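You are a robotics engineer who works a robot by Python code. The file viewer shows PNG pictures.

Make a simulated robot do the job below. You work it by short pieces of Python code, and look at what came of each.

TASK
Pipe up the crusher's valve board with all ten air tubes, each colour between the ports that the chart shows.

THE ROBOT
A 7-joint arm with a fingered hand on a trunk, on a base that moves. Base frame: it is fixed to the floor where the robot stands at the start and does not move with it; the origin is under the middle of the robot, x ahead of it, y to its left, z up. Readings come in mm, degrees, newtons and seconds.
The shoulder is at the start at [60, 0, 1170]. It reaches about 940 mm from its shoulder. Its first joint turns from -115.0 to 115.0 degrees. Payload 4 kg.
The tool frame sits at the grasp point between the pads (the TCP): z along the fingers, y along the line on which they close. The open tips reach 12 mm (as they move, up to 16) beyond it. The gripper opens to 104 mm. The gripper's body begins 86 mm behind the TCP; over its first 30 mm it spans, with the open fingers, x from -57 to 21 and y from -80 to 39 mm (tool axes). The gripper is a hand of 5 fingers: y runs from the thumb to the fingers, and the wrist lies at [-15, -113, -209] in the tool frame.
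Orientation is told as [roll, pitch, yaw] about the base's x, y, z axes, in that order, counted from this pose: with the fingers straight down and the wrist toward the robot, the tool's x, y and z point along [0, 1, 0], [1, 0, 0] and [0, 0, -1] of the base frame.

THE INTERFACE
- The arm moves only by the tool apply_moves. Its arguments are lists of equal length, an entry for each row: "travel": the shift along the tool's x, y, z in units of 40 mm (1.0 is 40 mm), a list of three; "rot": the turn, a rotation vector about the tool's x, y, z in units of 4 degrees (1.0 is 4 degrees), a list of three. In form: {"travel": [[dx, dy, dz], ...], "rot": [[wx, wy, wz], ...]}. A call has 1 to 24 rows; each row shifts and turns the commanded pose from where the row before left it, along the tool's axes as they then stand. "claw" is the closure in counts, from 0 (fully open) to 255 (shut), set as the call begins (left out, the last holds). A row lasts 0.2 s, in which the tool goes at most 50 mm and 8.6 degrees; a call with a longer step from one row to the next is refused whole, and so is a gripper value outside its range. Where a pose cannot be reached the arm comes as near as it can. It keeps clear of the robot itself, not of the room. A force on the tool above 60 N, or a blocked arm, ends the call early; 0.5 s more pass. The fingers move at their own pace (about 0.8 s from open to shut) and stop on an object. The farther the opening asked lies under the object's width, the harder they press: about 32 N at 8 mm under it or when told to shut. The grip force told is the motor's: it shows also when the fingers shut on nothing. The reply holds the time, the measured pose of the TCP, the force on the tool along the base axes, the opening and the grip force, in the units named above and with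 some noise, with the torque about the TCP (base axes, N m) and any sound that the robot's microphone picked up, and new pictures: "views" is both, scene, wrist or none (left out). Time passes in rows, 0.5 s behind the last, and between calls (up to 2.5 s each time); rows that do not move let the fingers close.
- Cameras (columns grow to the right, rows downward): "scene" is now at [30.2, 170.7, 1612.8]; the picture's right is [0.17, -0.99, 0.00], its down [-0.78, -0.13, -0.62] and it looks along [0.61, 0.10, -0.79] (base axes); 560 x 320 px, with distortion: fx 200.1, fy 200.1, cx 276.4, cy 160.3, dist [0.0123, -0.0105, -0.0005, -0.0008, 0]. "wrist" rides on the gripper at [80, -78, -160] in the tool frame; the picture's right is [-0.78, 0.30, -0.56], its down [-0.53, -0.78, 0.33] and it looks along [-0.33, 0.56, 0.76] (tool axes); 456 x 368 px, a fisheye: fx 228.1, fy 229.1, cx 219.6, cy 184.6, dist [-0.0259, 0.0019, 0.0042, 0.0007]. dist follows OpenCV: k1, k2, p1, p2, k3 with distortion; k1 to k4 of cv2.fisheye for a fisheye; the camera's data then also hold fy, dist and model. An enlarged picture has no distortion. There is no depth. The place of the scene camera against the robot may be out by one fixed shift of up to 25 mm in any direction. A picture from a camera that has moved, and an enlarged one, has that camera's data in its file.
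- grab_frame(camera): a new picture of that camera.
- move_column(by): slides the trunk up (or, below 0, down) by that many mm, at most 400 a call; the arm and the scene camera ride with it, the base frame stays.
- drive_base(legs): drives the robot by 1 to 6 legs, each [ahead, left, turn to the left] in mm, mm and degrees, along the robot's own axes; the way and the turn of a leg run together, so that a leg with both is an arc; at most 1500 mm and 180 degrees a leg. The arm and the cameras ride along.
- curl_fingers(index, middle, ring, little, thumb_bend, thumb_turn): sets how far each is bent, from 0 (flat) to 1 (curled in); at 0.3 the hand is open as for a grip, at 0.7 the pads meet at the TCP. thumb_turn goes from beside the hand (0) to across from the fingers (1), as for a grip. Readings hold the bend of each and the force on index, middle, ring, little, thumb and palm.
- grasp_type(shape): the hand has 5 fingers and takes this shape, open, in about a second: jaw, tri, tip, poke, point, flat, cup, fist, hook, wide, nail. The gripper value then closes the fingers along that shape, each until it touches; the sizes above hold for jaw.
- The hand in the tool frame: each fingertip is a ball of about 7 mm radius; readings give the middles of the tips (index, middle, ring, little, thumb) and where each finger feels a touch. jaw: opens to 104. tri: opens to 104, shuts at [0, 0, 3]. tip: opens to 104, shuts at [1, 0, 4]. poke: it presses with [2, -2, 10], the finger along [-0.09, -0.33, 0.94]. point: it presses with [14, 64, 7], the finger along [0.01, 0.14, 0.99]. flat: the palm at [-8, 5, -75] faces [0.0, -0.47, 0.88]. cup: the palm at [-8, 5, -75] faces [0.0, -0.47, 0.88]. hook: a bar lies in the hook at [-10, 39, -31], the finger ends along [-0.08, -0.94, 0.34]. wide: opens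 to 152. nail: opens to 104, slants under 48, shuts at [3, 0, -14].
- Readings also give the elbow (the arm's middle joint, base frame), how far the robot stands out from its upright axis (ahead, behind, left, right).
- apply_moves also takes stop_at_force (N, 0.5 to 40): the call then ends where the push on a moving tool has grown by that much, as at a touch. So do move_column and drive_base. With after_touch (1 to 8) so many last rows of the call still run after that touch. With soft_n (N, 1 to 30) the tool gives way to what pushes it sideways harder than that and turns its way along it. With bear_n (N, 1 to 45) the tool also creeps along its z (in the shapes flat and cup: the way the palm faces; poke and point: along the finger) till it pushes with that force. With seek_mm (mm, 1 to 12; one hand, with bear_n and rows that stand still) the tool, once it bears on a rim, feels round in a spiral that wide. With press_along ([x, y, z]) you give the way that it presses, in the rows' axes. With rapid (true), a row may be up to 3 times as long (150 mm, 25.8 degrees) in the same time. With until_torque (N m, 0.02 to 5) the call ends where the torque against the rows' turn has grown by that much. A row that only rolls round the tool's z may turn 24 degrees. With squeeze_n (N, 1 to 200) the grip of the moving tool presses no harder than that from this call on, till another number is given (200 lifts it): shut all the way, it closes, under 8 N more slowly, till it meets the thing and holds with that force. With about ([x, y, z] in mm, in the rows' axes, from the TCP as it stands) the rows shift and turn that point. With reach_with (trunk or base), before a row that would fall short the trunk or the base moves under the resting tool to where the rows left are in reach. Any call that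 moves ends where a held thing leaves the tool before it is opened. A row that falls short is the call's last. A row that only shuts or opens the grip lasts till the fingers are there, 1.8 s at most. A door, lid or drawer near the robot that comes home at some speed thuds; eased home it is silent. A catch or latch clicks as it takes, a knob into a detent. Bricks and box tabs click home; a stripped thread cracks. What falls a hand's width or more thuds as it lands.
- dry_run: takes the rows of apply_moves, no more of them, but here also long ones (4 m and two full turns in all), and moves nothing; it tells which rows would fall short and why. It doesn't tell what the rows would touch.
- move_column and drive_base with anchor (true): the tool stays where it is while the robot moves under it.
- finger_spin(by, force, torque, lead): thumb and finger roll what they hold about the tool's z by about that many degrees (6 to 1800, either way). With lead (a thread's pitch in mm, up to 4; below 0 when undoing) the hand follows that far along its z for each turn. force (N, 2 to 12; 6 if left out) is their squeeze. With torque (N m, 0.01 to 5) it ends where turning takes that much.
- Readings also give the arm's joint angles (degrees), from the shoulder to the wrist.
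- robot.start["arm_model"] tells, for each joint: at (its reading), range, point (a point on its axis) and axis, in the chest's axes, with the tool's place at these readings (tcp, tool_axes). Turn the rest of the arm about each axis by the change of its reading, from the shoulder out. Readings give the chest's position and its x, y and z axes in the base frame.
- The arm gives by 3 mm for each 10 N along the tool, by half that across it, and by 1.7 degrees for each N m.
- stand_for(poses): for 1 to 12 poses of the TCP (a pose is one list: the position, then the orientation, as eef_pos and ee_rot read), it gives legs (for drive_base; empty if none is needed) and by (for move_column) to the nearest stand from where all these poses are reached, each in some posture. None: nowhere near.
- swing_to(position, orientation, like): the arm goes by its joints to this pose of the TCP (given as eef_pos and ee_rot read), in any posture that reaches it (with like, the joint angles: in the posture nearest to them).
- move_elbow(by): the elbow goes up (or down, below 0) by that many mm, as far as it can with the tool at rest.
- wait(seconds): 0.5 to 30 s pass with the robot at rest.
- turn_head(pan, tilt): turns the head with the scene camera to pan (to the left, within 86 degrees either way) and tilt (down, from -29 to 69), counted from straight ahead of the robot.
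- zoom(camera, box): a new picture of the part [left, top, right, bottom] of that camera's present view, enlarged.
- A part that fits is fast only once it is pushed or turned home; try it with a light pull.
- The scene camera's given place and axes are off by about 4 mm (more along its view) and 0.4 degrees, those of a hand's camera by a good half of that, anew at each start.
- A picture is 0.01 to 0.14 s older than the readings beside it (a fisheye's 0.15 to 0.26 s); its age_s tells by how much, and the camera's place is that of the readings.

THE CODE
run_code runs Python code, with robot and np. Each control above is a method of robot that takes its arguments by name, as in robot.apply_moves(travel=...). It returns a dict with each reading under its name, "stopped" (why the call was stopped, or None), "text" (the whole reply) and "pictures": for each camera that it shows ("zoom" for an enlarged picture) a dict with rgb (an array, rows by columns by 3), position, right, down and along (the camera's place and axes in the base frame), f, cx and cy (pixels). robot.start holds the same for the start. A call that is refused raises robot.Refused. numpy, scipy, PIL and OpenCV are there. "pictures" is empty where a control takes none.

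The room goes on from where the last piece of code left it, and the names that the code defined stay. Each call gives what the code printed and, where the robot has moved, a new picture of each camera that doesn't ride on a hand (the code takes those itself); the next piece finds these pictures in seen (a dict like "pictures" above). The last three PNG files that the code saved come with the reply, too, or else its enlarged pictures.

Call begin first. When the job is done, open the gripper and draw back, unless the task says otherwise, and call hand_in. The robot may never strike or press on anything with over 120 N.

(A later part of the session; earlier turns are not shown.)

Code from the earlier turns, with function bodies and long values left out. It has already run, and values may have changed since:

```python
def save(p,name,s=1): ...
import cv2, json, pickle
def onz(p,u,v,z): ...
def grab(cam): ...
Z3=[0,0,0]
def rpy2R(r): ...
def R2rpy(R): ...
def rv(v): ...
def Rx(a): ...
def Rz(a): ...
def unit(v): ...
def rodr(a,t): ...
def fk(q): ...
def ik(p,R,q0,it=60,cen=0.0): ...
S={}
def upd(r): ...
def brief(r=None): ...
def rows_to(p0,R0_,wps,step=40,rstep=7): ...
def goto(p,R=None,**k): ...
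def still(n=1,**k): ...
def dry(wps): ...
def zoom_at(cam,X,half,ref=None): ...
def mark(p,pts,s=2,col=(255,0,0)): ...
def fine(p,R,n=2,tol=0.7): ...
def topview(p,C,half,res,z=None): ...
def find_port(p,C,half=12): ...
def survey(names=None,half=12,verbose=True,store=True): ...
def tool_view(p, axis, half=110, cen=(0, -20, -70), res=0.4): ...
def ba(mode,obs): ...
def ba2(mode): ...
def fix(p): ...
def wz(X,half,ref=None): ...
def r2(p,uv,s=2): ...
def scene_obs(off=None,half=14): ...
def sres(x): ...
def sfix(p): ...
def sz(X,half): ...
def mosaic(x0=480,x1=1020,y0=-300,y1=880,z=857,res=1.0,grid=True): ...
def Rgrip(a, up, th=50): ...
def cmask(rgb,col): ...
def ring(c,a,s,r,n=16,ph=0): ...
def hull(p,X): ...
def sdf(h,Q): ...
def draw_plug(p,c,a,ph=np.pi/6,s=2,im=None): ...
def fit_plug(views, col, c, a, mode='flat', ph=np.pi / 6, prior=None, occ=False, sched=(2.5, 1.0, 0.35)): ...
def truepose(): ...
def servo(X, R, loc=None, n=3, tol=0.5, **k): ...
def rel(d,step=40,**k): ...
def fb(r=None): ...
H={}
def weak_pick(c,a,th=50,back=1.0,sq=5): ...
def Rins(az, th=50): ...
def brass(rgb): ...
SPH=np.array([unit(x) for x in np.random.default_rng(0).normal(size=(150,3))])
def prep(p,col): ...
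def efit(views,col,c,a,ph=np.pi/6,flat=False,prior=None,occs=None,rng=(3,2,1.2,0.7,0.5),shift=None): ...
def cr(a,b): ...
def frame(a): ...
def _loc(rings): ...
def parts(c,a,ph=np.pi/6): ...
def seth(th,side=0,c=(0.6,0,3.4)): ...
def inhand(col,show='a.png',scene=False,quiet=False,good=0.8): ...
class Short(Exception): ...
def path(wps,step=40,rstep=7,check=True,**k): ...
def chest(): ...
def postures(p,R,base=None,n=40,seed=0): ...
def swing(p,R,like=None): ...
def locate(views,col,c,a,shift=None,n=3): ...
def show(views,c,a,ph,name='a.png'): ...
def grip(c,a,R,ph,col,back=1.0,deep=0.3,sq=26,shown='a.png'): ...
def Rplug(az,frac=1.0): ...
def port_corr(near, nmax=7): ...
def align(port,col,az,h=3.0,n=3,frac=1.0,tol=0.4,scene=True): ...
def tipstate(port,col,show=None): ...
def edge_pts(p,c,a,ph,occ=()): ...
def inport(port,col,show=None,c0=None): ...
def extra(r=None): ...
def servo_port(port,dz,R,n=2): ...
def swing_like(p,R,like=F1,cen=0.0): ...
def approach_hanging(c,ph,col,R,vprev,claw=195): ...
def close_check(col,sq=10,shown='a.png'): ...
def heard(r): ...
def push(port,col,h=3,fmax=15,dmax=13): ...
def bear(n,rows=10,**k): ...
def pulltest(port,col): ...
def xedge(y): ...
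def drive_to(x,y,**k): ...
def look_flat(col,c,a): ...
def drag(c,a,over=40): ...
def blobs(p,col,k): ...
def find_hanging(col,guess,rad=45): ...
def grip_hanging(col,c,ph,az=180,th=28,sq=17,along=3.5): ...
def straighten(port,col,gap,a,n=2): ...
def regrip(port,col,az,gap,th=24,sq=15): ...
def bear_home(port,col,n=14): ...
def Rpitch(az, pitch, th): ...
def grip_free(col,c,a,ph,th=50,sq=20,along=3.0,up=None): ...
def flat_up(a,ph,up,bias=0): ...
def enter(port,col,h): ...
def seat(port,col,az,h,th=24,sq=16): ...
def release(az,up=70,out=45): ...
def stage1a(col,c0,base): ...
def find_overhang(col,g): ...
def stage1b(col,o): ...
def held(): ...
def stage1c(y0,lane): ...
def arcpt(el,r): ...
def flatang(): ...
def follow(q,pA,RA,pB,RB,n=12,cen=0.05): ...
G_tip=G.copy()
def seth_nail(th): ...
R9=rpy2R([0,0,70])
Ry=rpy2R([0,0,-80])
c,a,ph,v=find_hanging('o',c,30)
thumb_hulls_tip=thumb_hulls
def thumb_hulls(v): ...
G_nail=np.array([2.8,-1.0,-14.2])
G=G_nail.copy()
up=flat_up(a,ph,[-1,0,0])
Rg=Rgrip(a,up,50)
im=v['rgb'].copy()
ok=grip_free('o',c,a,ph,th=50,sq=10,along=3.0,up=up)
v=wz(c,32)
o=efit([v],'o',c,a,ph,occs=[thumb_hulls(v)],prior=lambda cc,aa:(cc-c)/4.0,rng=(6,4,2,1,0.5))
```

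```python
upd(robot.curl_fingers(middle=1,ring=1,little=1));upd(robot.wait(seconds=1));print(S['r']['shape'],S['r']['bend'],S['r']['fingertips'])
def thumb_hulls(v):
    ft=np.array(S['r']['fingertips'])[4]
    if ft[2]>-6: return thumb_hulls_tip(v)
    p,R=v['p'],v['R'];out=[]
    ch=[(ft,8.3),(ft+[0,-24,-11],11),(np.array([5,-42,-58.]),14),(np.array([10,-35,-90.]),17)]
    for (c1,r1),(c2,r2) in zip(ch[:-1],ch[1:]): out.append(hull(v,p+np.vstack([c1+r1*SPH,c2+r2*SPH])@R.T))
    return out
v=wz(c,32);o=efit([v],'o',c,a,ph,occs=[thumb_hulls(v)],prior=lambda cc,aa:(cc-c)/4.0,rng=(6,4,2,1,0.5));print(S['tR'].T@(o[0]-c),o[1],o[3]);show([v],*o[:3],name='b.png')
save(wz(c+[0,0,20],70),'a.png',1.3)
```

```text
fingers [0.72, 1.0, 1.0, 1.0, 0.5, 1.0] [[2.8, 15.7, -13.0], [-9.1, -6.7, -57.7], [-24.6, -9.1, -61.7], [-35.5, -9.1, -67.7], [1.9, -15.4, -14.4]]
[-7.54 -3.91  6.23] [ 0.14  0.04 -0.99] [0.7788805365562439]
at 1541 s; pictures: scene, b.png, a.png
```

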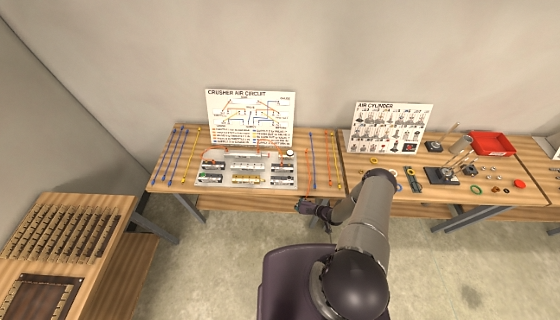

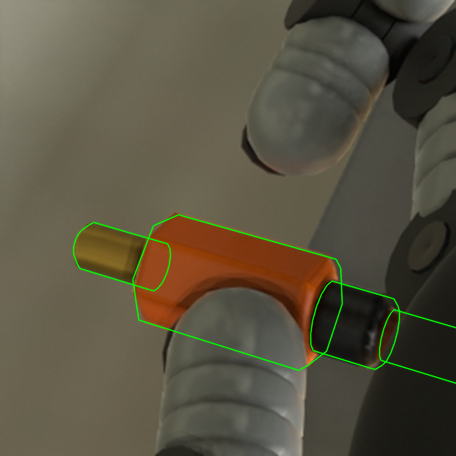

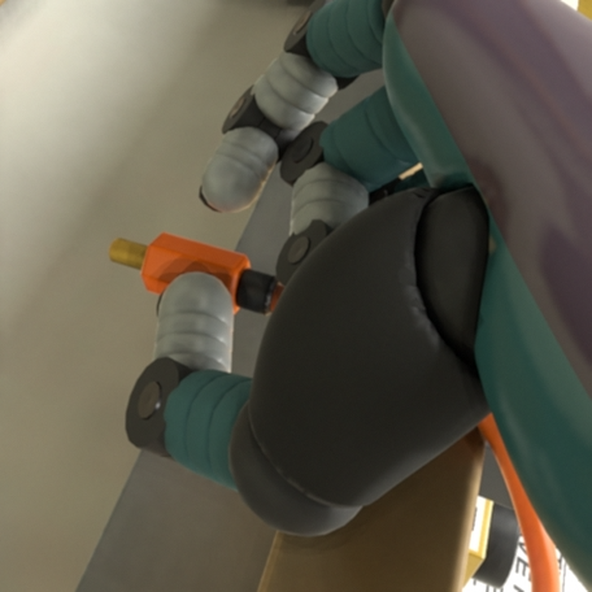

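```python
still(3,claw=185)
path([(S['p']+up*50+[0,0,5],S['R']),([415,-70,880],Rins(180,40))],step=12)
upd(robot.grasp_type(shape='tip'));still(3,claw=195);G=G_tip.copy()
path([([420,-85,925],Rins(180,32))],step=30);upd(robot.wait(seconds=1))
c,a,ph,v=find_hanging('o',c,40);print(c,a,ph)
up=flat_up(a,ph,[-1,0.2,0]);print(up)
ok=grip_free('o',c,a,ph,th=48,sq=9,along=3.0,up=up);print(ok,flatang())
```

```text
plug c [477.52 -34.57 778.08] a [ 0.05 -0.07 -1.  ] q [0.98 0.93] shift [-0.    0.   -0.54 -0.08]
[477.52 -34.57 778.08] [ 0.05 -0.07 -1.  ] 0.7047074716991437
  roll to flats 22
[-0.98 -0.18 -0.03]
  before closing: plug moved [ 0.45  0.85 -0.52] q [1.0]
  w 11.4 gf 3.9 tips [1.6, 13.3, 4.4] [0.5, -11.3, 2.9] ff [4.5, 0.0, 0.0, 0.0, 4.6, 0.0] touch [[-0.1, 7.3, 2.9], None, None, None, [0.0, -5.8, 3.3]] F [-0.2, 0.18, 0.11]
inhand c [2.82 1.2  4.24] theta 47.8 side -0.9 along 1.7 off -0.8 world a [ 0.05 -0.09 -0.99] tip [477.44 -35.03 755.99] q 1.00
  before closing: plug moved [-0.08  0.34 -0.46] q [1.0]
  w 10.9 gf 5.0 tips [0.9, 12.3, 3.5] [0.4, -13.4, 3.9] ff [4.4, 0.1, 0.0, 0.0, 4.2, 0.1] touch [[-0.7, 7.5, 4.4], None, None, None, [-0.8, -7.1, 4.2]] F [0.09, -0.03, 0.08]
inhand c [ 1.84 -0.64  6.14] theta 47.7 side -2.2 along 2.5 off 1.0 world a [ 0.06 -0.11 -0.99] tip [479.09 -37.19 756.77] q 0.92
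  before closing: plug moved [-0.35  0.29  1.2 ] q [1.0]
  w 8.7 gf 9.9 tips [0.6, 11.1, 4.1] [0.3, -12.6, 3.4] ff [9.4, 0.0, 0.0, 0.0, 9.4, 0.1] touch [[-0.1, 6.7, 3.1], None, None, None, [-1.4, -7.7, 4.1]] F [-0.2, 0.0, 0.17]
inhand c [ 3.37 -0.89  6.8 ] theta 47.7 side -2.7 along 4.2 off 0.3 world a [ 0.06 -0.12 -0.99] tip [480.16 -37.47 755.86] q 0.90
True -27.81779221061959
at 1579 s; pictures: scene, b.png, c.png
```

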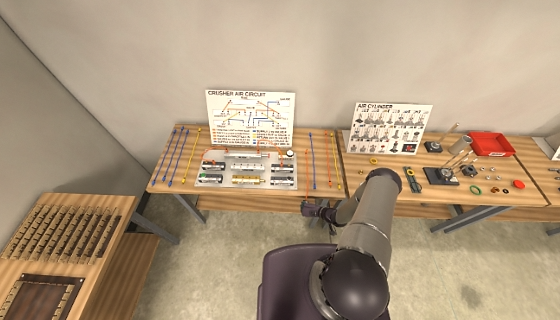

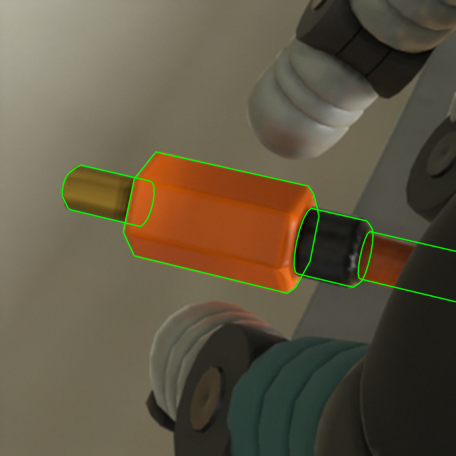

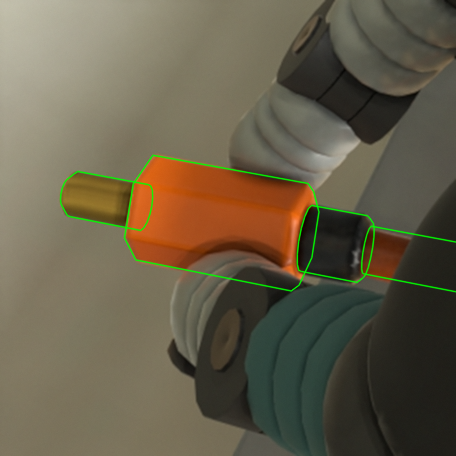

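```python
R1=Rins(180,48);R2=Rins(150,48)
wps=[([462,-36,830],R1),([462,-36,890],R1),([520,-36,1000],R1),([535,-36,1270],R2),([440,-50,1270],R2)]
print(dry(wps+[([440,-50,990],Rins(125,48))]).split('\n')[0])
path(wps[:3],step=12,rstep=4);fb();assert held()
path(wps[3:],step=15,rstep=4);fb();assert held()
path([([440,-50,990],Rins(125,48))],step=20,rstep=4);still(1);fb();brief()
inhand('o','a.png');save(grab('wrist'),'w.png',1.5);save(sz(S['p']+[0,0,-60],25),'b.png',1.3)
```

```text
every row is in reach
  w 9.8 gf 3.9 tips [0.6, 11.1, 4.1] [0.3, -12.6, 3.4] ff [4.3, 0.0, 0.0, 0.0, 4.2, 0.0] touch [[1.1, 6.1, 4.4], None, None, None, [0.6, -8.6, 4.5]] F [0.1, 0.1, -0.7]
STOPPED: stopped in row 11: the held thing left the tool; the commanded pose is now the measured one
  w 0.0 gf 3.5 tips [2.3, 5.3, 4.9] [-0.3, -8.0, 3.3] ff [0.0, 0.1, 0.0, 0.0, 0.0, 0.0] touch None F [-0.1, -0.4, -0.5]
Traceback (most recent call last):
  File "code164", line 5, in <module>
    path(wps[3:],step=15,rstep=4);fb();assert held()
                                              ~~~~^^
AssertionError
at 1586 s; pictures: scene
```

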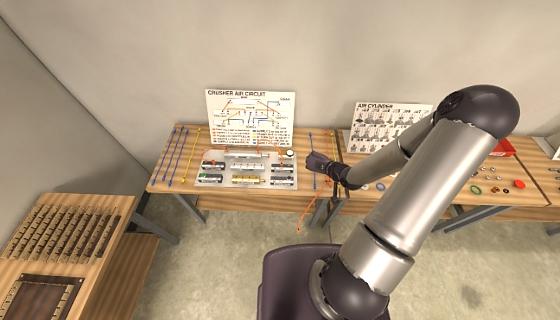

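```python
brief();print(extra())
save(sz([560,-20,750],60),'a.png',1.6);save(grab('wrist'),'w.png',1.6)
```

```text
t 1586.1 p [529.6, -35.8, 1130.0] rot [-47.9, 0.0, 75.9] F [-0.1, -0.4, -0.5] w 0.0 q [38.5, 51.4, 21.0, 123.9, -53.9, -40.7, -66.8]
['stopped in row 11: the held thing left the tool; the commanded pose is now the measured one']
at 1587 s; pictures: a.png, w.png
```

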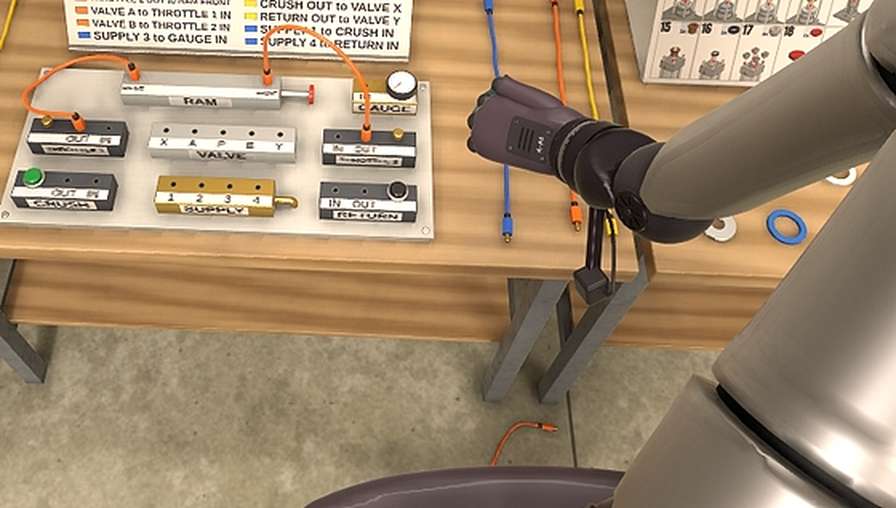

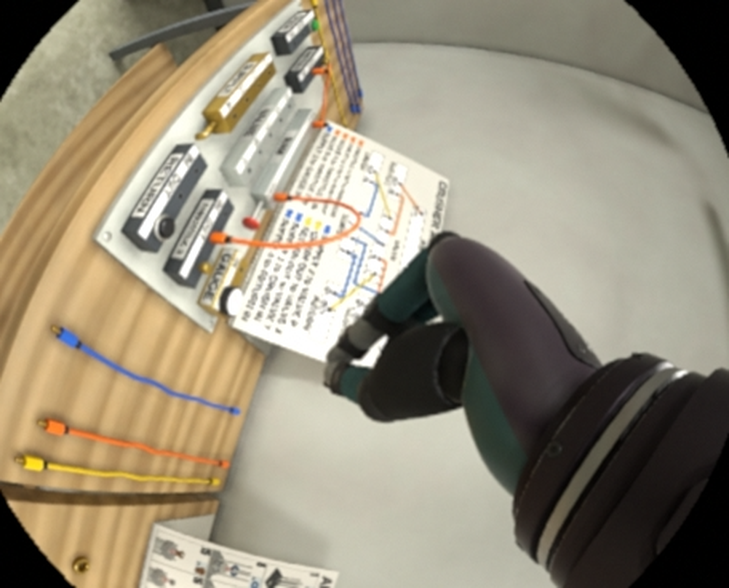

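```python
still(3,claw=195)
path([([430,-40,1050],Rins(180,25)),([400,-20,950],rpy2R([0,0,80]))],step=30);still(2);brief()
w=fix(grab('wrist'));v=wz([330,-20,5],60);save(v,'a.png',1.6)
bl=[(onz(v,*b,6).round(),n) for b,n in blobs(v,'o',7)];print(bl,chest()[0])
```

```text
t 1591.4 p [400.9, -20.0, 951.4] rot [0.1, 0.1, 80.0] F [0.02, -0.02, 0.02] w 24.3 q [24.9, 71.7, 4.6, 105.6, -109.0, -33.5, 6.7]
[(array([ 273., -115.,    6.]), np.int32(27))] [   8.8  -11.  1399.5]
at 1591 s; pictures: scene, a.png
```

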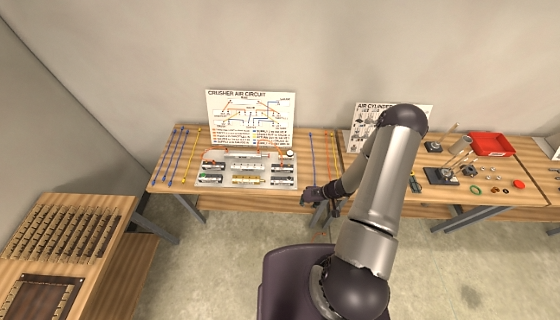

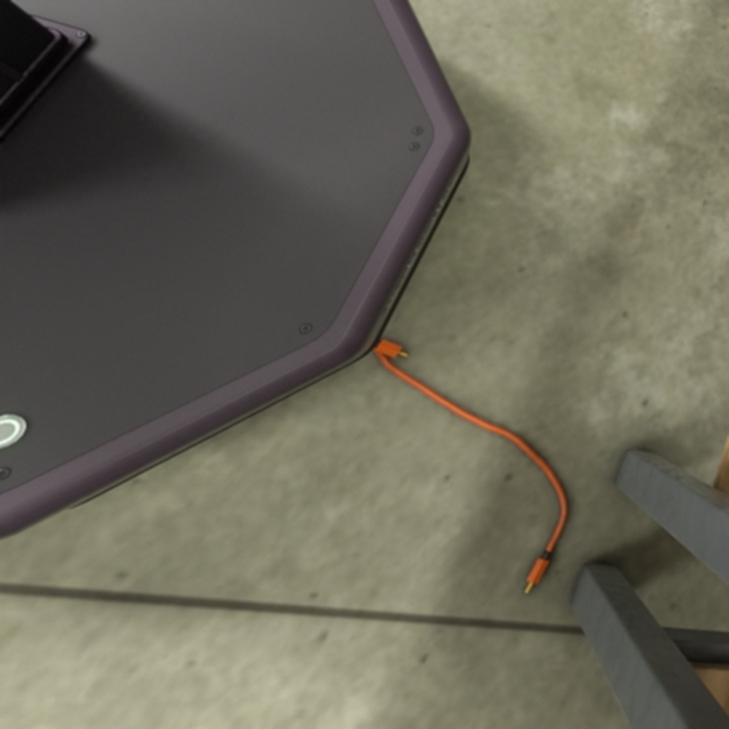

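```python
pA=onz(v,539/1.6,572/1.6,6);pAt=onz(v,527/1.6,592/1.6,6);pB=onz(v,390/1.6,349/1.6,6);pBt=onz(v,408/1.6,355/1.6,6);print(pA,unit(pAt-pA),pB,unit(pBt-pB),'legs',onz(v,575/1.6,590/1.6,0),onz(v,617/1.6,480/1.6,0))
path([([400,-20,1080],rpy2R([0,0,70]))],step=30)
upd(robot.drive_base(legs=[[-15,60,0]]));drive_to(-5,290)
swing_like([300,-125,1080],rpy2R([0,0,70]),[78,70,27,75,-2,63,-134]);brief()
upd(robot.turn_head(pan=-45,tilt=60))
upd(robot.move_column(by=-400));upd(robot.move_column(by=-400));upd(robot.move_column(by=-70));brief();print(chest()[0])
upd(robot.grasp_type(shape='nail'));still(3,claw=190);G=G_nail.copy()
path([([300,-125,130],rpy2R([0,0,70]))],step=20);still(2)
save(grab('wrist'),'w.png',1.5);v=wz(pB,40);save(v,'a.png')
```

```text
[ 520.65 -311.38    6.  ] [-0.27 -0.96  0.  ] [ 275.48 -115.16    6.  ] [ 0.99 -0.15  0.  ] legs [ 568.62 -327.65    0.  ] [ 575.07 -215.64    0.  ]
t 1601.5 p [299.1, -126.0, 1080.1] rot [0.2, 0.0, 70.0] F [-0.5, -0.3, 1.1] w 24.3 q [82.8, 69.5, 28.1, 69.7, -1.4, 71.7, -134.8]
t 1615.8 p [298.4, -124.8, 211.3] rot [0.1, 0.1, 70.0] F [0.9, 0.5, -0.2] w 24.3 q [82.3, 69.4, 27.3, 69.6, -0.7, 71.7, -135.2]
[ -7.3 281.5 527.2]
at 1622 s; pictures: scene, w.png, a.png
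```

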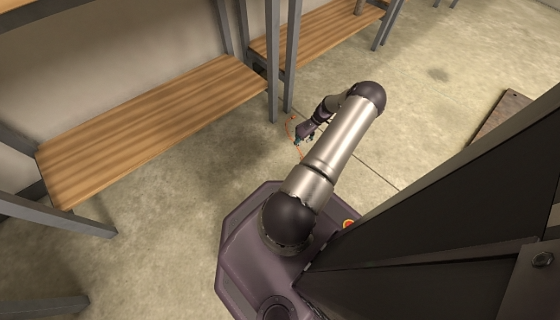

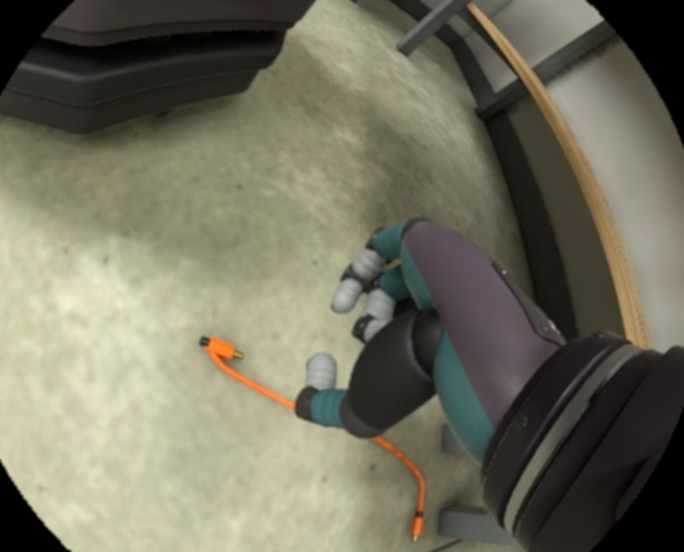

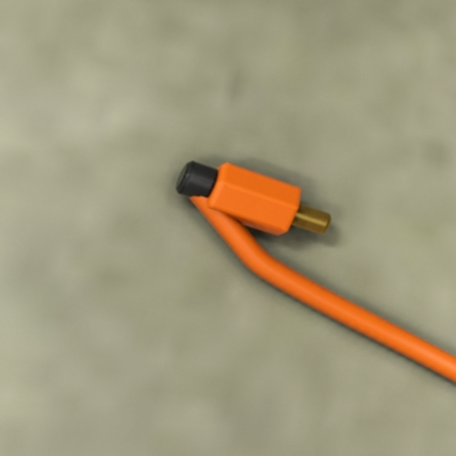

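```python
t1=onz(v,340,313,3);t2=onz(v,450,368,3);ta=unit(t2-t1);print(t1,t2,ta)
x=-ta;z=np.array([0,0,-1.]);Rt_=np.stack([x,np.cross(z,x),z],1);print(R2rpy(Rt_))
g=t2.copy();g[2]=9.5
servo(g+[0,0,25],Rt_,n=1,step=15);print(servo(g,Rt_,n=2,step=5),S['r']['mean force'])
r=rel([0,0,-1.5],step=1.5);still(3,claw=228);fb()
side=np.array([ta[1],-ta[0],0]);print(side)
rel(side*60-ta*45,step=6);still(3,claw=190);rel([0,0,60],step=15);rel([-10,60,0],step=15);still(2)
v=wz(pB+[-20,-30,0],70);save(v,'a.png',1.3)
```

```text
[ 303.79 -140.2     3.  ] [ 337.98 -152.64    3.  ] [ 0.94 -0.34 -0.  ]
[ 0.   -0.   70.01]
[ 338.22 -153.34    9.17] [-0.16, 0.4, -0.08]
  w 10.8 gf 0.0 tips [3.4, 13.1, -14.3] [2.1, -13.6, -14.9] ff [0.1, 0.0, 0.1, 0.0, 0.0, 0.0] touch None F [-0.01, -0.12, 0.4]
[-0.34 -0.94  0.  ]
Traceback (most recent call last):
  File "code168", line 7, in <module>
    rel(side*60-ta*45,step=6);still(3,claw=190);rel([0,0,60],step=15);rel([-10,60,0],step=15);still(2)
    ~~~^^^^^^^^^^^^^^^^^^^^^^
  File "code26", line 14, in rel
    def rel(d,step=40,**k): return goto(S['p']+np.array(d,float),S['R'],step=step,**k)
                                   ~~~~^^^^^^^^^^^^^^^^^^^^^^^^^^^^^^^^^^^^^^^^^^^^^^^
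  File "code6", line 66, in goto
    def goto(p,R=None,**k): return path([(p,R)],**k)
                                   ~~~~^^^^^^^^^^^^^
  File "code43", line 6, in path
    if not t.startswith('every'): raise Short(t.split('\n')[0])
                                  ^^^^^^^^^^^^^^^^^^^^^^^^^^^^^
Short: would fall short: row 2 (row 2: the arm would meet the robot's body; short by 9.0 mm and 0.0 degrees; the last pose is in reach with the trunk moved by -50.0 mm; with reach_with the robot looks for a place from which the rows are in reach)
at 1630 s; pictures: scene
```

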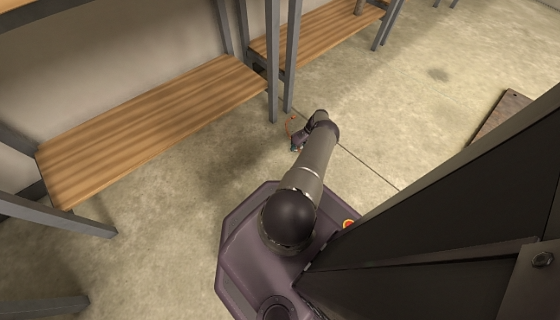

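```python
still(3,claw=190);rel([0,0,30],step=10)
upd(robot.move_column(by=-85,anchor=True));print(chest()[0])
print(servo(g,Rt_,n=2,step=5),S['r']['mean force'])
r=rel([0,0,-1.5],step=1.5);still(3,claw=228);fb()
rel(side*55-ta*40,step=6);still(3,claw=190);rel([0,0,60],step=15);rel([-10,60,0],step=15);still(2)
v=wz(pB+[-20,-30,0],70);save(v,'a.png',1.3)
```

```text
[ -5.6 281.6 443. ]
[ 338.78 -151.71    9.72] [0.29, 0.23, 0.17]
  w 11.0 gf 0.1 tips [2.6, 13.7, -13.2] [2.6, -13.4, -15.1] ff [0.0, 0.0, 0.1, 0.0, 0.0, 0.0] touch None F [0.06, 0.17, -0.17]
at 1646 s; pictures: scene, a.png
```

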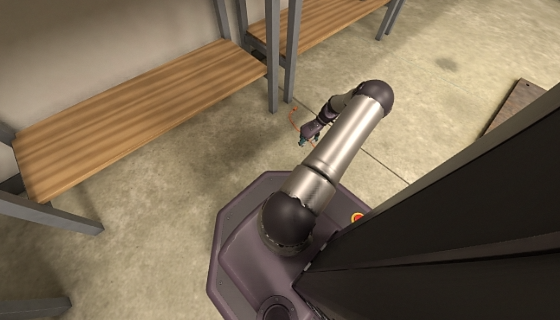

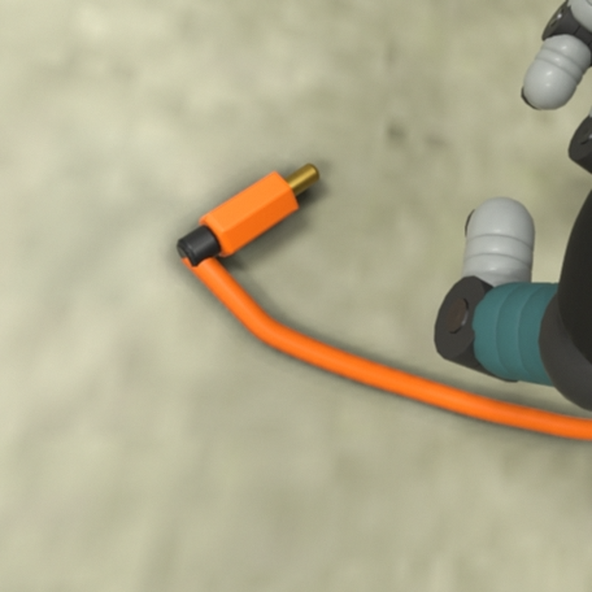

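```python
def fit_flat(col,c0,a0,zs):
    v=wz(c0,24);o=fit_plug([v],col,np.r_[c0[:2],zs+6],a0,sched=(2.5,))
    o=efit([v],col,np.r_[o[0][:2],zs+6],np.r_[o[1][:2],0],np.pi/6,flat=True,occs=[thumb_hulls(v)],rng=(2,1,0.5));print('flat plug',o[0],o[1],o[3]);show([v],*o[:3],name='c.png');return o[0],unit(o[1]*[1,1,0]),o[3][0]
def nail_pick(c,a,sgn,zs,sq=8):
    x=sgn*a;z=np.array([0,0,-1.]);R=np.stack([x,np.cross(z,x),z],1)
    still(2,claw=197);ft=np.array(S['r']['fingertips']);mid=(ft[0]+ft[4])/2+[1,0,0]
    servo(np.r_[c[:2],zs+31],R,loc=mid,n=1,step=12);print(servo(np.r_[c[:2],zs+12.5],R,loc=mid,n=2,step=5)-c,S['r']['mean force'])
    r=upd(robot.apply_moves(travel=[Z3]*9,rot=[Z3]*9,bear_n=3));fb();p,Rt=truepose();print(p+Rt@mid-c)
    r=upd(robot.apply_moves(travel=[Z3]*8,rot=[Z3]*8,bear_n=3,claw=255,squeeze_n=5));fb()
    r=upd(robot.apply_moves(travel=[[0,0,-0.2]]*2+[Z3],rot=[Z3]*3));fb()
    if not held(): return False
    still(3,squeeze_n=sq);fb();save(wz(S['p']+S['R']@G_nail,30),'a.png');return held()
c0=onz(v,250/1.3,213/1.3,6);a0=unit(onz(v,316/1.3,172/1.3,6)-c0);print(c0,a0)
c,a,q=fit_flat('o',c0,a0,0)
x=-a;R=np.stack([x,np.cross([0,0,-1.],x),[0,0,-1.]],1);print(R2rpy(R),dry([(c+[0,0,40],R),(c+[0,0,-8],R)]).split('\n')[0])
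```

```text
[ 228.28 -139.98    6.  ] [0.78 0.63 0.  ]
flat plug [ 227.98 -140.3     6.  ] [ 0.76  0.65 -0.  ] [0.91182541847229]
[  0.     0.   130.26] every row is in reach
at 1646 s; pictures: scene, c.png
```

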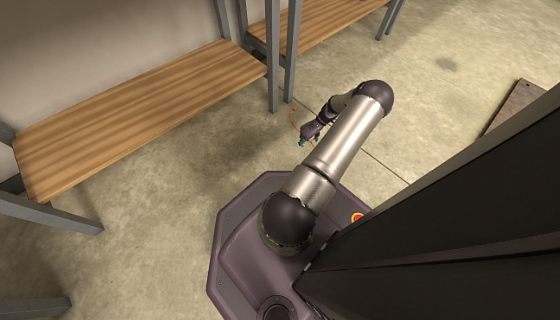

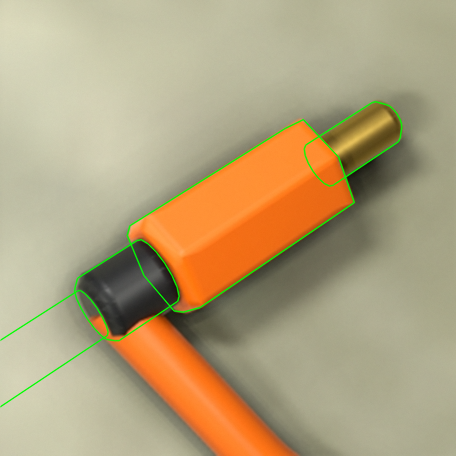

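```python
path([(c+[0,0,45],R)],step=15,rstep=6)
ok=nail_pick(c,a,-1,0);print(ok)
if ok:
    path([(S['p']+[10,-10,60],S['R']),([320,-170,200],rpy2R([0,0,80]))],step=10,rstep=4);fb();assert held()
    upd(robot.move_column(by=300));fb();brief();save(grab('wrist'),'w.png',1.5)
```

```text
[1.29 0.37 5.98] [-0.12, -0.52, 0.19]
  w 24.0 gf 0.1 tips [2.6, 18.1, -14.0] [2.1, -21.1, -14.3] ff [3.3, 0.1, 0.1, 0.0, 0.1, 0.0] touch [[6.2, 14.4, -7.2], None, None, None, None] F [0.1, 0.3, 1.2]
[-0.7   1.29  0.14]
  w 8.0 gf 4.9 tips [4.0, 9.0, -12.7] [2.6, -14.9, -15.2] ff [6.3, 0.2, 0.0, 0.0, 7.3, 0.0] touch [[4.4, 4.8, -11.5], None, None, None, [2.6, -10.4, -12.2]] F [-0.41, 0.77, 3.3]
  w 7.4 gf 5.2 tips [4.0, 9.0, -12.7] [2.6, -14.9, -15.2] ff [5.0, 0.0, 0.0, 0.0, 4.8, 0.1] touch [[4.2, 3.5, -11.9], None, None, None, [2.7, -9.9, -11.6]] F [-0.4, 0.3, 0.4]
  w 4.2 gf 7.6 tips [4.1, 7.4, -11.8] [2.5, -13.8, -15.4] ff [8.4, 0.0, 0.0, 0.0, 8.6, 0.0] touch [[1.8, 3.8, -9.4], None, None, None, [1.7, -8.4, -10.1]] F [-0.08, 0.02, -0.35]
True
  w 3.9 gf 7.9 tips [2.7, 7.9, -12.7] [2.5, -13.8, -15.4] ff [9.6, 0.0, 0.0, 0.1, 9.6, 0.0] touch [[1.3, 2.2, -8.8], None, None, None, [2.1, -9.2, -10.4]] F [-0.1, -0.3, -0.3]
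  w 4.0 gf 7.7 tips [3.3, 8.4, -12.2] [2.0, -13.9, -14.3] ff [9.7, 0.1, 0.0, 0.0, 9.5, 0.0] touch [[0.1, 2.5, -8.4], None, None, None, [2.0, -8.4, -10.4]] F [0.0, 0.3, 0.0]
t 1669.4 p [320.5, -171.2, 499.1] rot [0.0, 0.1, 79.9] F [0.0, 0.3, 0.0] w 4.0 q [81.3, 71.7, 38.3, 53.1, -12.1, 90.9, -134.3]
at 1670 s; pictures: scene, a.png, w.png
```

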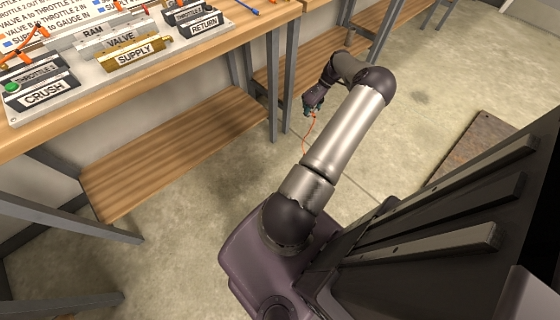

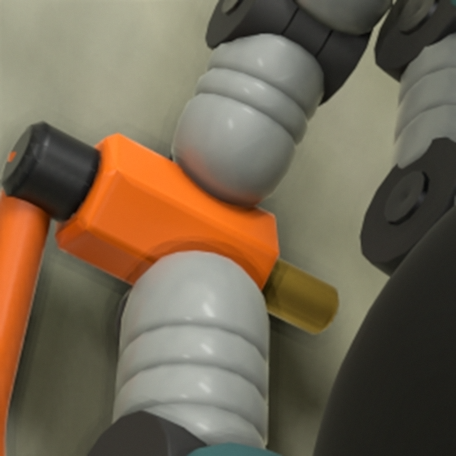

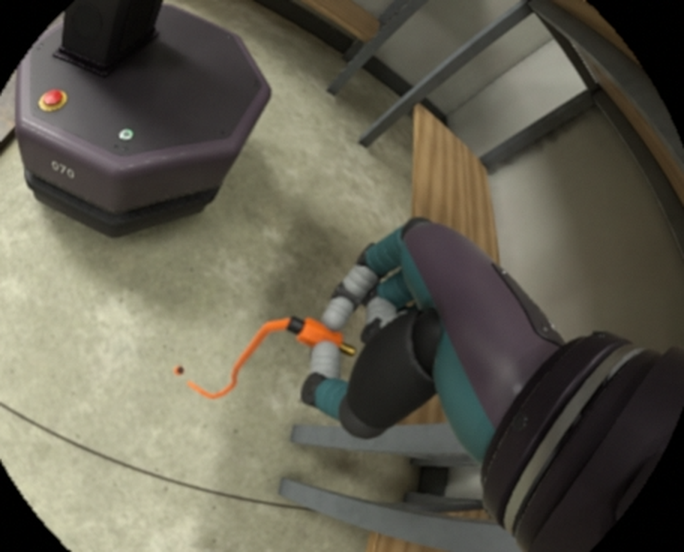

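```python
upd(robot.move_column(by=400));upd(robot.move_column(by=1330-chest()[0][2]));fb();assert held()
upd(robot.turn_head(pan=0,tilt=55))
upd(robot.drive_base(legs=[[20,-150,0]],anchor=True));brief();print(chest()[0])
path([([420,-60,1130],R9),([440,-40,1275],R9),([700,-40,1270],R9)],step=13,rstep=4);fb();assert held()
cp=chest()[0];upd(robot.drive_base(legs=[[float(170-cp[0]),float(60-cp[1]),0]],anchor=True));brief()
path([([720,-40,1270],rpy2R([0,0,0])),([740,-42,1270],Ry),([865,-48,1270],Ry)],step=10,rstep=6);upd(robot.wait(seconds=2));fb();brief();assert held()
path([([860,-48,1222],Ry),([800,-46,1200],Ry),([690,-44,1150],Ry),([590,-42,1065],Ry),([530,-40,960],Ry),([505,-40,890],Ry)],step=10);still(2);fb();brief()
upd(robot.drive_base(legs=[[-130,-20,0]],anchor=True));brief()
save(sz([660,-45,850],55),'a.png',1.6);save(grab('wrist'),'w.png',1.5)
Rh=rpy2R([55,0,-85]);print(dry([(np.array([464,-40,836])-Rh@G_nail,Rh)]))
```

```text
w 4.2 gf 8.4 tips [4.0, 8.6, -13.3] [2.0, -13.9, -14.3] ff [9.6, 0.0, 0.0, 0.0, 9.5, 0.1] touch [[0.6, 3.7, -8.1], None, None, None, [2.4, -8.9, -9.6]] F [0.5, 0.8, -0.1]
t 1686.1 p [321.5, -167.8, 1087.7] rot [0.0, 0.1, 80.0] F [0.1, 0.6, -0.7] w 4.2 q [88.4, 56.1, 41.3, 92.6, -8.2, 68.1, -128.8]
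[  12.9  133.3 1330.7]
  w 4.4 gf 8.5 tips [4.0, 8.6, -13.3] [1.8, -14.0, -15.0] ff [10.6, 0.0, 0.0, 0.0, 10.7, 0.1] touch [[1.4, 3.4, -8.6], None, None, None, [3.0, -8.8, -9.7]] F [-0.2, -0.1, 0.6]
t 1701.0 p [698.5, -37.8, 1272.5] rot [-0.1, -0.1, 70.1] F [-0.4, 0.1, -0.2] w 3.9 q [59.6, 40.6, 52.4, 84.7, 6.6, 64.7, -88.6]
  w 3.8 gf 8.2 tips [4.0, 8.6, -13.3] [2.9, -13.8, -13.4] ff [9.7, 0.0, 0.0, 0.0, 9.6, 0.0] touch [[0.9, 3.6, -7.7], None, None, None, [3.1, -8.7, -9.8]] F [-0.18, 0.16, -0.26]
t 1713.1 p [865.9, -45.7, 1268.3] rot [-0.2, 0.1, -79.9] F [-0.18, 0.16, -0.26] w 3.8 q [-10.1, 49.9, -22.2, 55.4, -20.3, 68.8, 82.7]
  w 3.9 gf 7.4 tips [6.1, 8.5, -12.9] [2.8, -13.9, -14.3] ff [9.5, 0.0, 0.0, 0.0, 9.1, 0.0] touch [[5.6, 2.5, -7.3], None, None, None, [3.5, -9.0, -9.0]] F [-0.24, 0.1, -0.36]
t 1727.3 p [506.8, -43.3, 889.6] rot [0.3, 0.0, -79.8] F [-0.24, 0.1, -0.36] w 3.9 q [-46.1, 87.7, -36.6, 122.9, -22.4, -11.4, 139.2]
t 1730.6 p [508.8, -43.2, 890.6] rot [0.3, 0.0, -79.7] F [-0.5, 0.0, -1.2] w 4.0 q [-31.0, 77.7, -30.7, 102.4, -33.0, 11.5, 134.6]
every row is in reach
fingertips at the last pose, as now bent (base frame): [[467.0, -48.0, 837.0], [421.0, -42.0, 852.0], [406.0, -41.0, 841.0], [395.0, -41.0, 835.0], [463.0, -26.0, 837.0]]
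at 1731 s; pictures: scene, a.png, w.png
```

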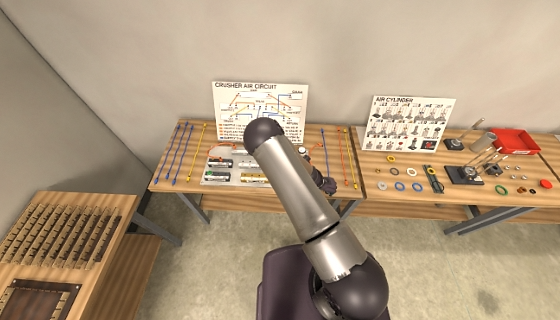

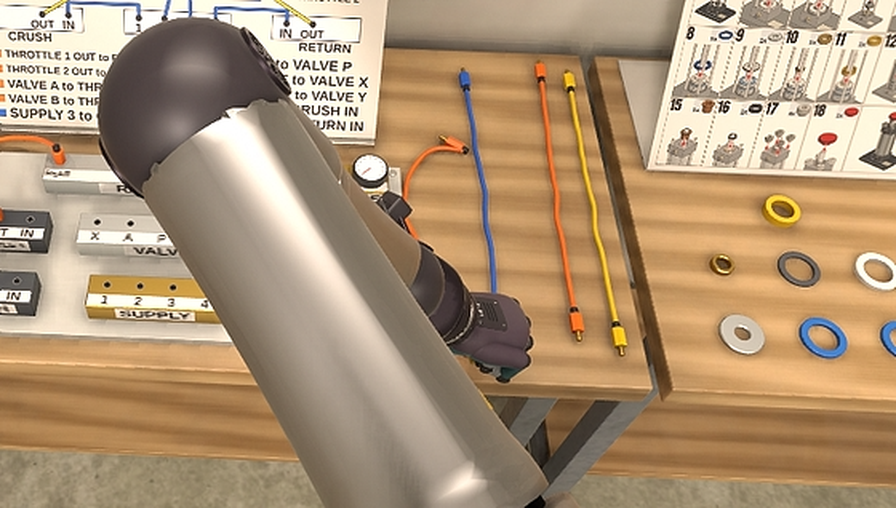

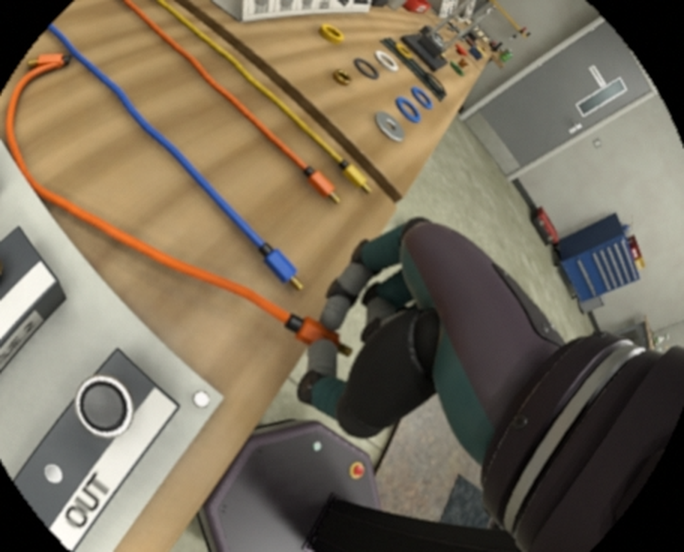

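```python
path([(np.array([490,-42,866])-S['R']@G_nail,S['R'])],step=8)
print(servo([474,-42,858.5],Ry,loc=G_nail,n=2,step=5),S['r']['mean force']);fb()
still(4,claw=185);rel([0,0,35],step=10);still(2)
save(wz([480,-42,852],45),'a.png',1.3)
path([([450,-40,1060],S['R'])],step=25);save(sz([660,-45,850],55),'b.png',1.3)
```

```text
[474.46 -41.63 858.29] [0.57, 0.37, 0.98]
  w 4.0 gf 8.2 tips [6.1, 8.5, -12.9] [4.2, -14.3, -15.3] ff [10.5, 0.1, 0.0, 0.0, 10.3, 0.1] touch [[4.0, 2.9, -7.9], None, None, None, [4.8, -9.5, -9.8]] F [0.57, 0.37, 0.98]
at 1741 s; pictures: scene, a.png, b.png
```

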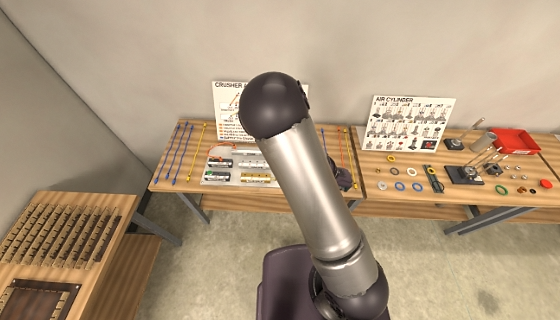

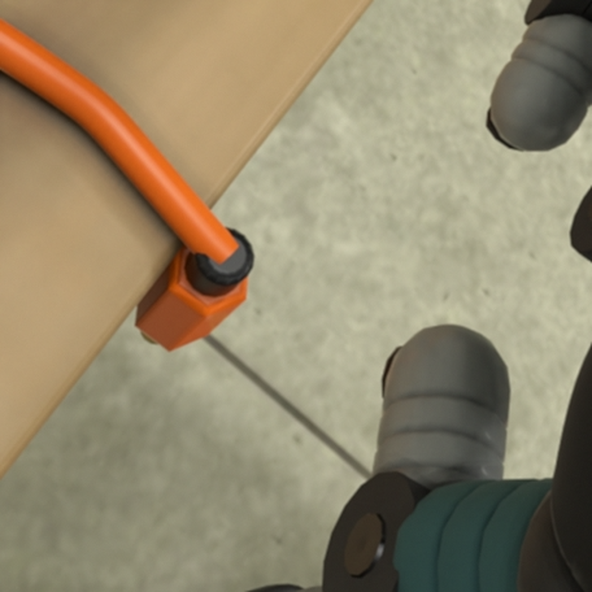

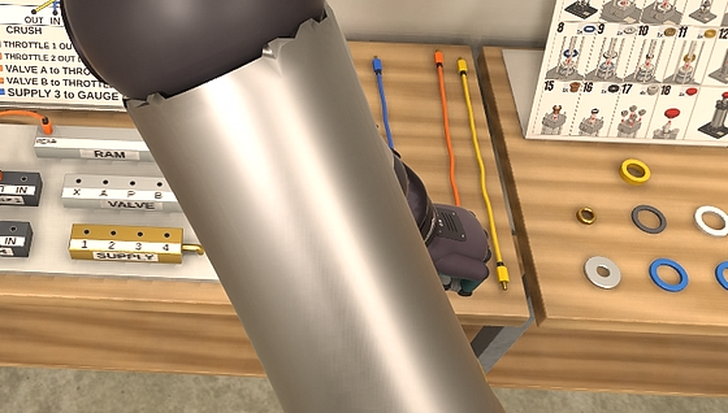

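```python
path([([490,-42,920],Ry)],step=25);still(2,claw=197)
v=wz([505,-42,852],35);prep(v,'o');m=v['_m']['sleeve']>0.5;ys,xs_=np.nonzero(m);Pp=np.array([onz(v,x,y,853) for x,y in zip(xs_[::7],ys[::7])]);sel=Pp[(Pp[:,0]>503)&(Pp[:,0]<512)];g=sel.mean(0);print(g,sel.std(0))
g[2]=859.0
servo(g+[0,0,20],Ry,loc=G_nail,n=1,step=12);print(servo(g,Ry,loc=G_nail,n=2,step=5),S['r']['mean force'])
r=upd(robot.apply_moves(travel=[Z3]*5,rot=[Z3]*5,bear_n=2));r=still(5,claw=255,squeeze_n=4);fb()
rel([0,0,1.5],step=1);rel([-17,0,0],step=3);fb()
still(4,claw=190);rel([0,0,35],step=10);still(2);save(wz([480,-42,852],45),'a.png',1.3)
```

```text
[507.52 -37.11 853.  ] [2.5 1.9 0. ]
[508.82 -36.92 858.92] [0.05, -0.3, 0.33]
  w 0.1 gf 4.5 tips [3.7, 2.4, -14.0] [2.3, -13.7, -14.9] ff [1.6, 0.0, 0.0, 0.0, 1.0, 0.1] touch [[6.8, 5.8, -7.1], None, None, None, [-2.3, -8.2, -6.7]] F [0.07, -0.57, 1.97]
  w 0.1 gf 3.8 tips [3.7, 2.4, -14.0] [2.3, -13.7, -14.9] ff [0.0, 0.1, 0.0, 0.0, 0.0, 0.1] touch None F [-0.2, -0.3, -0.6]
at 1757 s; pictures: scene, a.png
```

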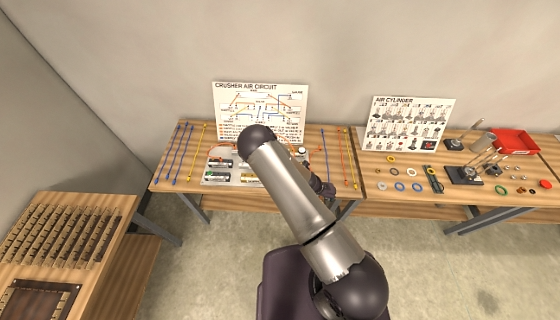

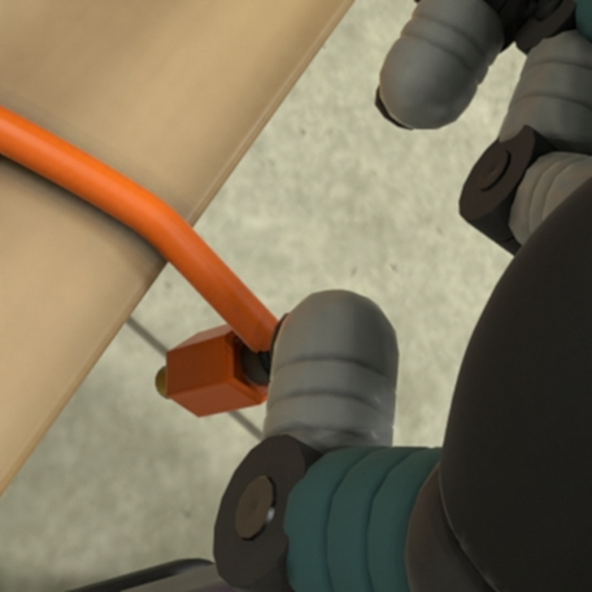

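```python
def firm(sq,n=3):
    for i in range(n):
        r=still(4,claw=255,squeeze_n=sq+0.01*i)
        if r['gripper_force']>0.8*sq and held():break
    fb();return r['gripper_force']>0.8*sq and held()
def grip_hang(col,c,a,ph,th=38,sq=12,along=3.0,up=None,off0=-1.2):
    a=unit(a);R=Rgrip(a,up,th);al_=R.T@a;d=R@unit(cr(al_,(0,1,0)));g=c-along*a-off0*d
    still(1,claw=195)
    path([(g-35*d+[0,0,15]-R@G,R)],step=25);servo(g-15*d,R,n=1,step=12)
    for it in range(4):
        err=servo(g,R,step=6)-g
        v=wz(c,32);o=efit([v],col,c,a,ph,occs=[thumb_hulls(v)],prior=lambda cc,aa:(cc-c)/2.0,rng=(4,2,1,0.5))
        print('  before closing: plug moved',S['tR'].T@(o[0]-c),'q',o[3],'F',S['r']['mean force']);show([v],*o[:3],name='b.png')
        if o[3][0]<0.5 or np.linalg.norm(o[0]-c)>6: print('PLUG NOT WHERE EXPECTED');return False
        H.update(c=G+along*al_,a=al_,ph=o[2])
        ok=firm(sq)
        if not held(): still(3,claw=195);print('EMPTY');return False
        inhand(col,'c.png');ft=np.array(S['r']['fingertips']);q=H['c']-(ft[0]+ft[4])/2;al,off=q@H['a'],q@unit(cr(H['a'],(0,1,0)))
        if -2.4<off<0.1 and 1.0<al<5.0 and ok and abs(H['side'])<12: return True
        still(3,claw=200);g=g+err+d*np.clip(off-off0,-3,3)*0.8-a*np.clip(along-al,-4,4)*0.8
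    print('NOT CENTRED');return False
path([([470,-50,1080],S['R'])],step=30)
drive_to(10,-10)
upd(robot.grasp_type(shape='tip'));still(3,claw=195);G=G_tip.copy()
swing_like([470,-70,1080],Rins(180,32))
path([([430,-85,950],Rins(180,32))],step=30);upd(robot.wait(seconds=1));brief()
c,a,ph,v=find_hanging('o',[475,-38,832],35)
up=flat_up(a,ph,[-1,0.15,0]);print(up)
ok=grip_hang('o',c,a,ph,th=38,sq=12,up=up);print(ok,flatang())
```

```text
t 1771.5 p [429.4, -87.0, 952.8] rot [-32.0, -0.1, 90.1] F [0.0, -0.16, 0.22] w 21.4 q [43.1, 63.6, 7.8, 115.2, -97.1, -40.7, -42.8]
plug c [476.46 -31.36 836.11] a [-0. -0. -1.] q [0.98 0.9 ] shift [-0.    0.   -1.05  0.36]
  roll to flats 13
[-1.   -0.08  0.  ]
  before closing: plug moved [ 1.01 -0.04 -1.37] q [0.9224119186401367] F [-0.31, 0.34, -0.42]
  w 0.1 gf 11.8 tips [2.2, 2.0, 4.9] [0.5, -7.7, 3.4] ff [7.4, 0.1, 0.1, 0.0, 6.9, 0.0] touch [[3.0, 1.7, -11.9], None, None, None, [2.0, -6.6, -9.4]] F [0.07, 0.02, 0.24]
inhand c [ 4.34 -1.79  3.31] theta 120.4 side 20.5 along 3.2 off 0.8 world a [-0.95  0.28 -0.13] tip [455.17 -27.6  834.48] q 0.16
  before closing: plug moved [-0.04 -0.24  0.11] q [0.05554283782839775] F [-0.1, -0.23, 0.47]
PLUG NOT WHERE EXPECTED
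False -18.281671395625196
at 1785 s; pictures: scene, c.png, b.png
```

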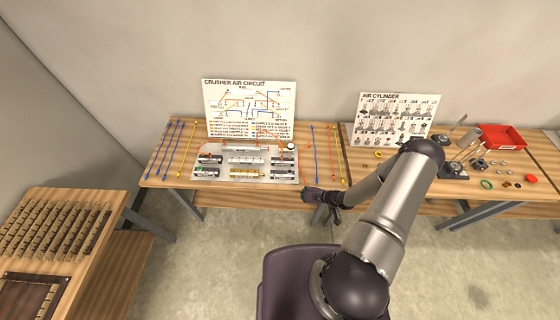

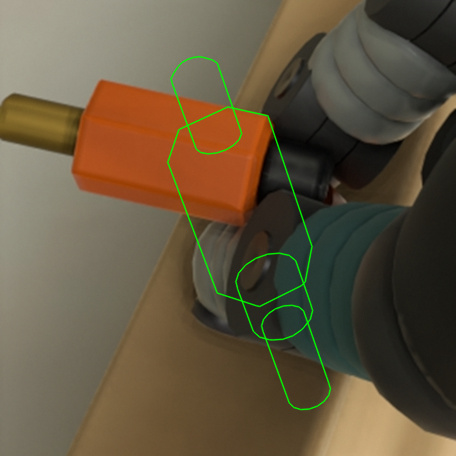

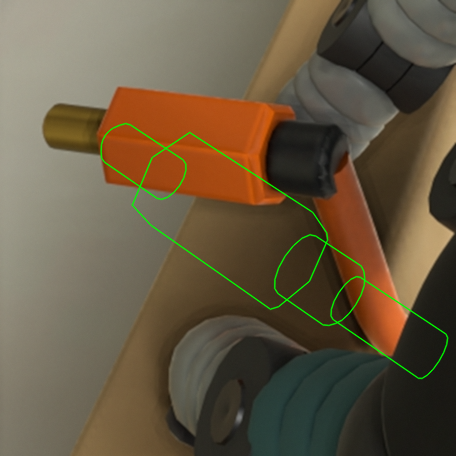

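```python
def grip_hang(col,c,a,ph,th=38,sq=12,along=3.0,up=None,off0=-0.3):
    a=unit(a);R=Rgrip(a,up,th);al_=R.T@a;d=R@unit(cr(al_,(0,1,0)));g=c-along*a-off0*d
    still(1,claw=195)
    path([(g-35*d+[0,0,15]-R@G,R)],step=25);servo(g-15*d,R,n=1,step=12)
    for it in range(4):
        for k in range(2):
            err=servo(g,R,step=6,tol=0.4)-g
            v=wz(c,32);o=efit([v],col,c,a,ph,occs=[thumb_hulls(v)],prior=lambda cc,aa:(cc-c)/2.0,rng=(4,2,1,0.5))
            show([v],*o[:3],name='b.png');q=o[0]-(S['tp']+S['tR']@G);q=o[0]-(v['p']+v['R']@G)
            print('  open: along %.1f off %.1f y %.1f'%(q@a,q@d,q@R[:,1]),'q %.2f'%o[3][0],'moved',R.T@(o[0]-c),'F',S['r']['mean force'])
            if o[3][0]<0.5 or np.linalg.norm(o[0]-c)>6: print('PLUG NOT WHERE EXPECTED');return False
            if k or (abs(q@d-off0)<1.0 and abs(q@R[:,1])<1.5 and abs(q@a-along)<1.5):break
            g=g+err+0.65*d*(q@d-off0)+R[:,1]*(q@R[:,1])+a*(q@a-along)
        H.update(c=G+along*al_,a=al_,ph=o[2])
        ok=firm(sq)
        if not held() or S['r']['gripper_width']<3: still(3,claw=195);print('EMPTY');return False
        inhand(col,'c.png');ft=np.array(S['r']['fingertips']);q=H['c']-(ft[0]+ft[4])/2;al,off=q@H['a'],q@unit(cr(H['a'],(0,1,0)))
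        if -2.4<off<0.9 and 1.0<al<5.2 and ok and abs(H['side'])<12: return True
        c=S['tp']+S['tR']@H['c'];ph=H['ph']
        still(3,claw=200);g=g+err+d*np.clip(off-off0,-3,3)*0.6-a*np.clip(along-al,-4,4)*0.8
    print('NOT CENTRED');return False
still(2,claw=185);path([(S['p']+[-45,0,5],S['R']),([425,-85,945],Rins(180,32))],step=12);upd(robot.wait(seconds=1))
c,a,ph,v=find_hanging('o',[470,-35,825],40)
up=flat_up(a,ph,[-1,0.15,0]);print(up)
ok=grip_hang('o',c,a,ph,th=38,sq=12,up=up);print(ok,flatang())
```

```text
plug c [465.42 -27.87 834.46] a [-0.01 -0.01 -1.  ] q [0.94 0.91] shift [-0.    0.   -0.47 -0.16]
  roll to flats -18
[-0.89  0.45  0.  ]
  open: along 3.4 off -1.5 y 1.6 q 0.95 moved [ 1.04 -0.31 -0.83] F [0.18, -0.29, -0.35]
  open: along 3.1 off 0.6 y -0.4 q 0.96 moved [ 0.66 -0.27  0.39] F [0.23, -0.09, -0.32]
  w 8.8 gf 5.6 tips [0.9, 10.5, 3.7] [0.6, -13.1, 2.8] ff [5.2, 0.0, 0.1, 0.1, 5.1, 0.1] touch [[2.7, 4.7, 3.4], None, None, None, [0.7, -7.5, 3.9]] F [-0.04, 0.01, -0.19]
inhand c [ 1.85 -1.51  7.31] theta 40.1 side -4.4 along 3.8 off 1.8 world a [-0.08 -0.06 -1.  ] tip [463.96 -30.92 811.15] q 0.82
  open: along 2.8 off -1.1 y 0.2 q 0.95 moved [ 0.79  1.92 -1.47] F [0.32, 0.1, -0.32]
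  w 6.7 gf 11.7 tips [1.7, 8.8, 4.7] [-0.7, -12.2, 2.1] ff [10.9, 0.1, 0.0, 0.1, 10.9, 0.0] touch [[0.8, 5.2, 4.0], None, None, None, [1.3, -7.1, 3.7]] F [-0.05, -0.1, -0.02]
inhand c [ 3.63 -1.74  3.56] theta 37.9 side -10.4 along 2.0 off -2.4 world a [-0.09 -0.17 -0.98] tip [461.36 -32.28 812.86] q 0.94
True 2.2520526683472606
at 1810 s; pictures: scene, b.png, c.png
```

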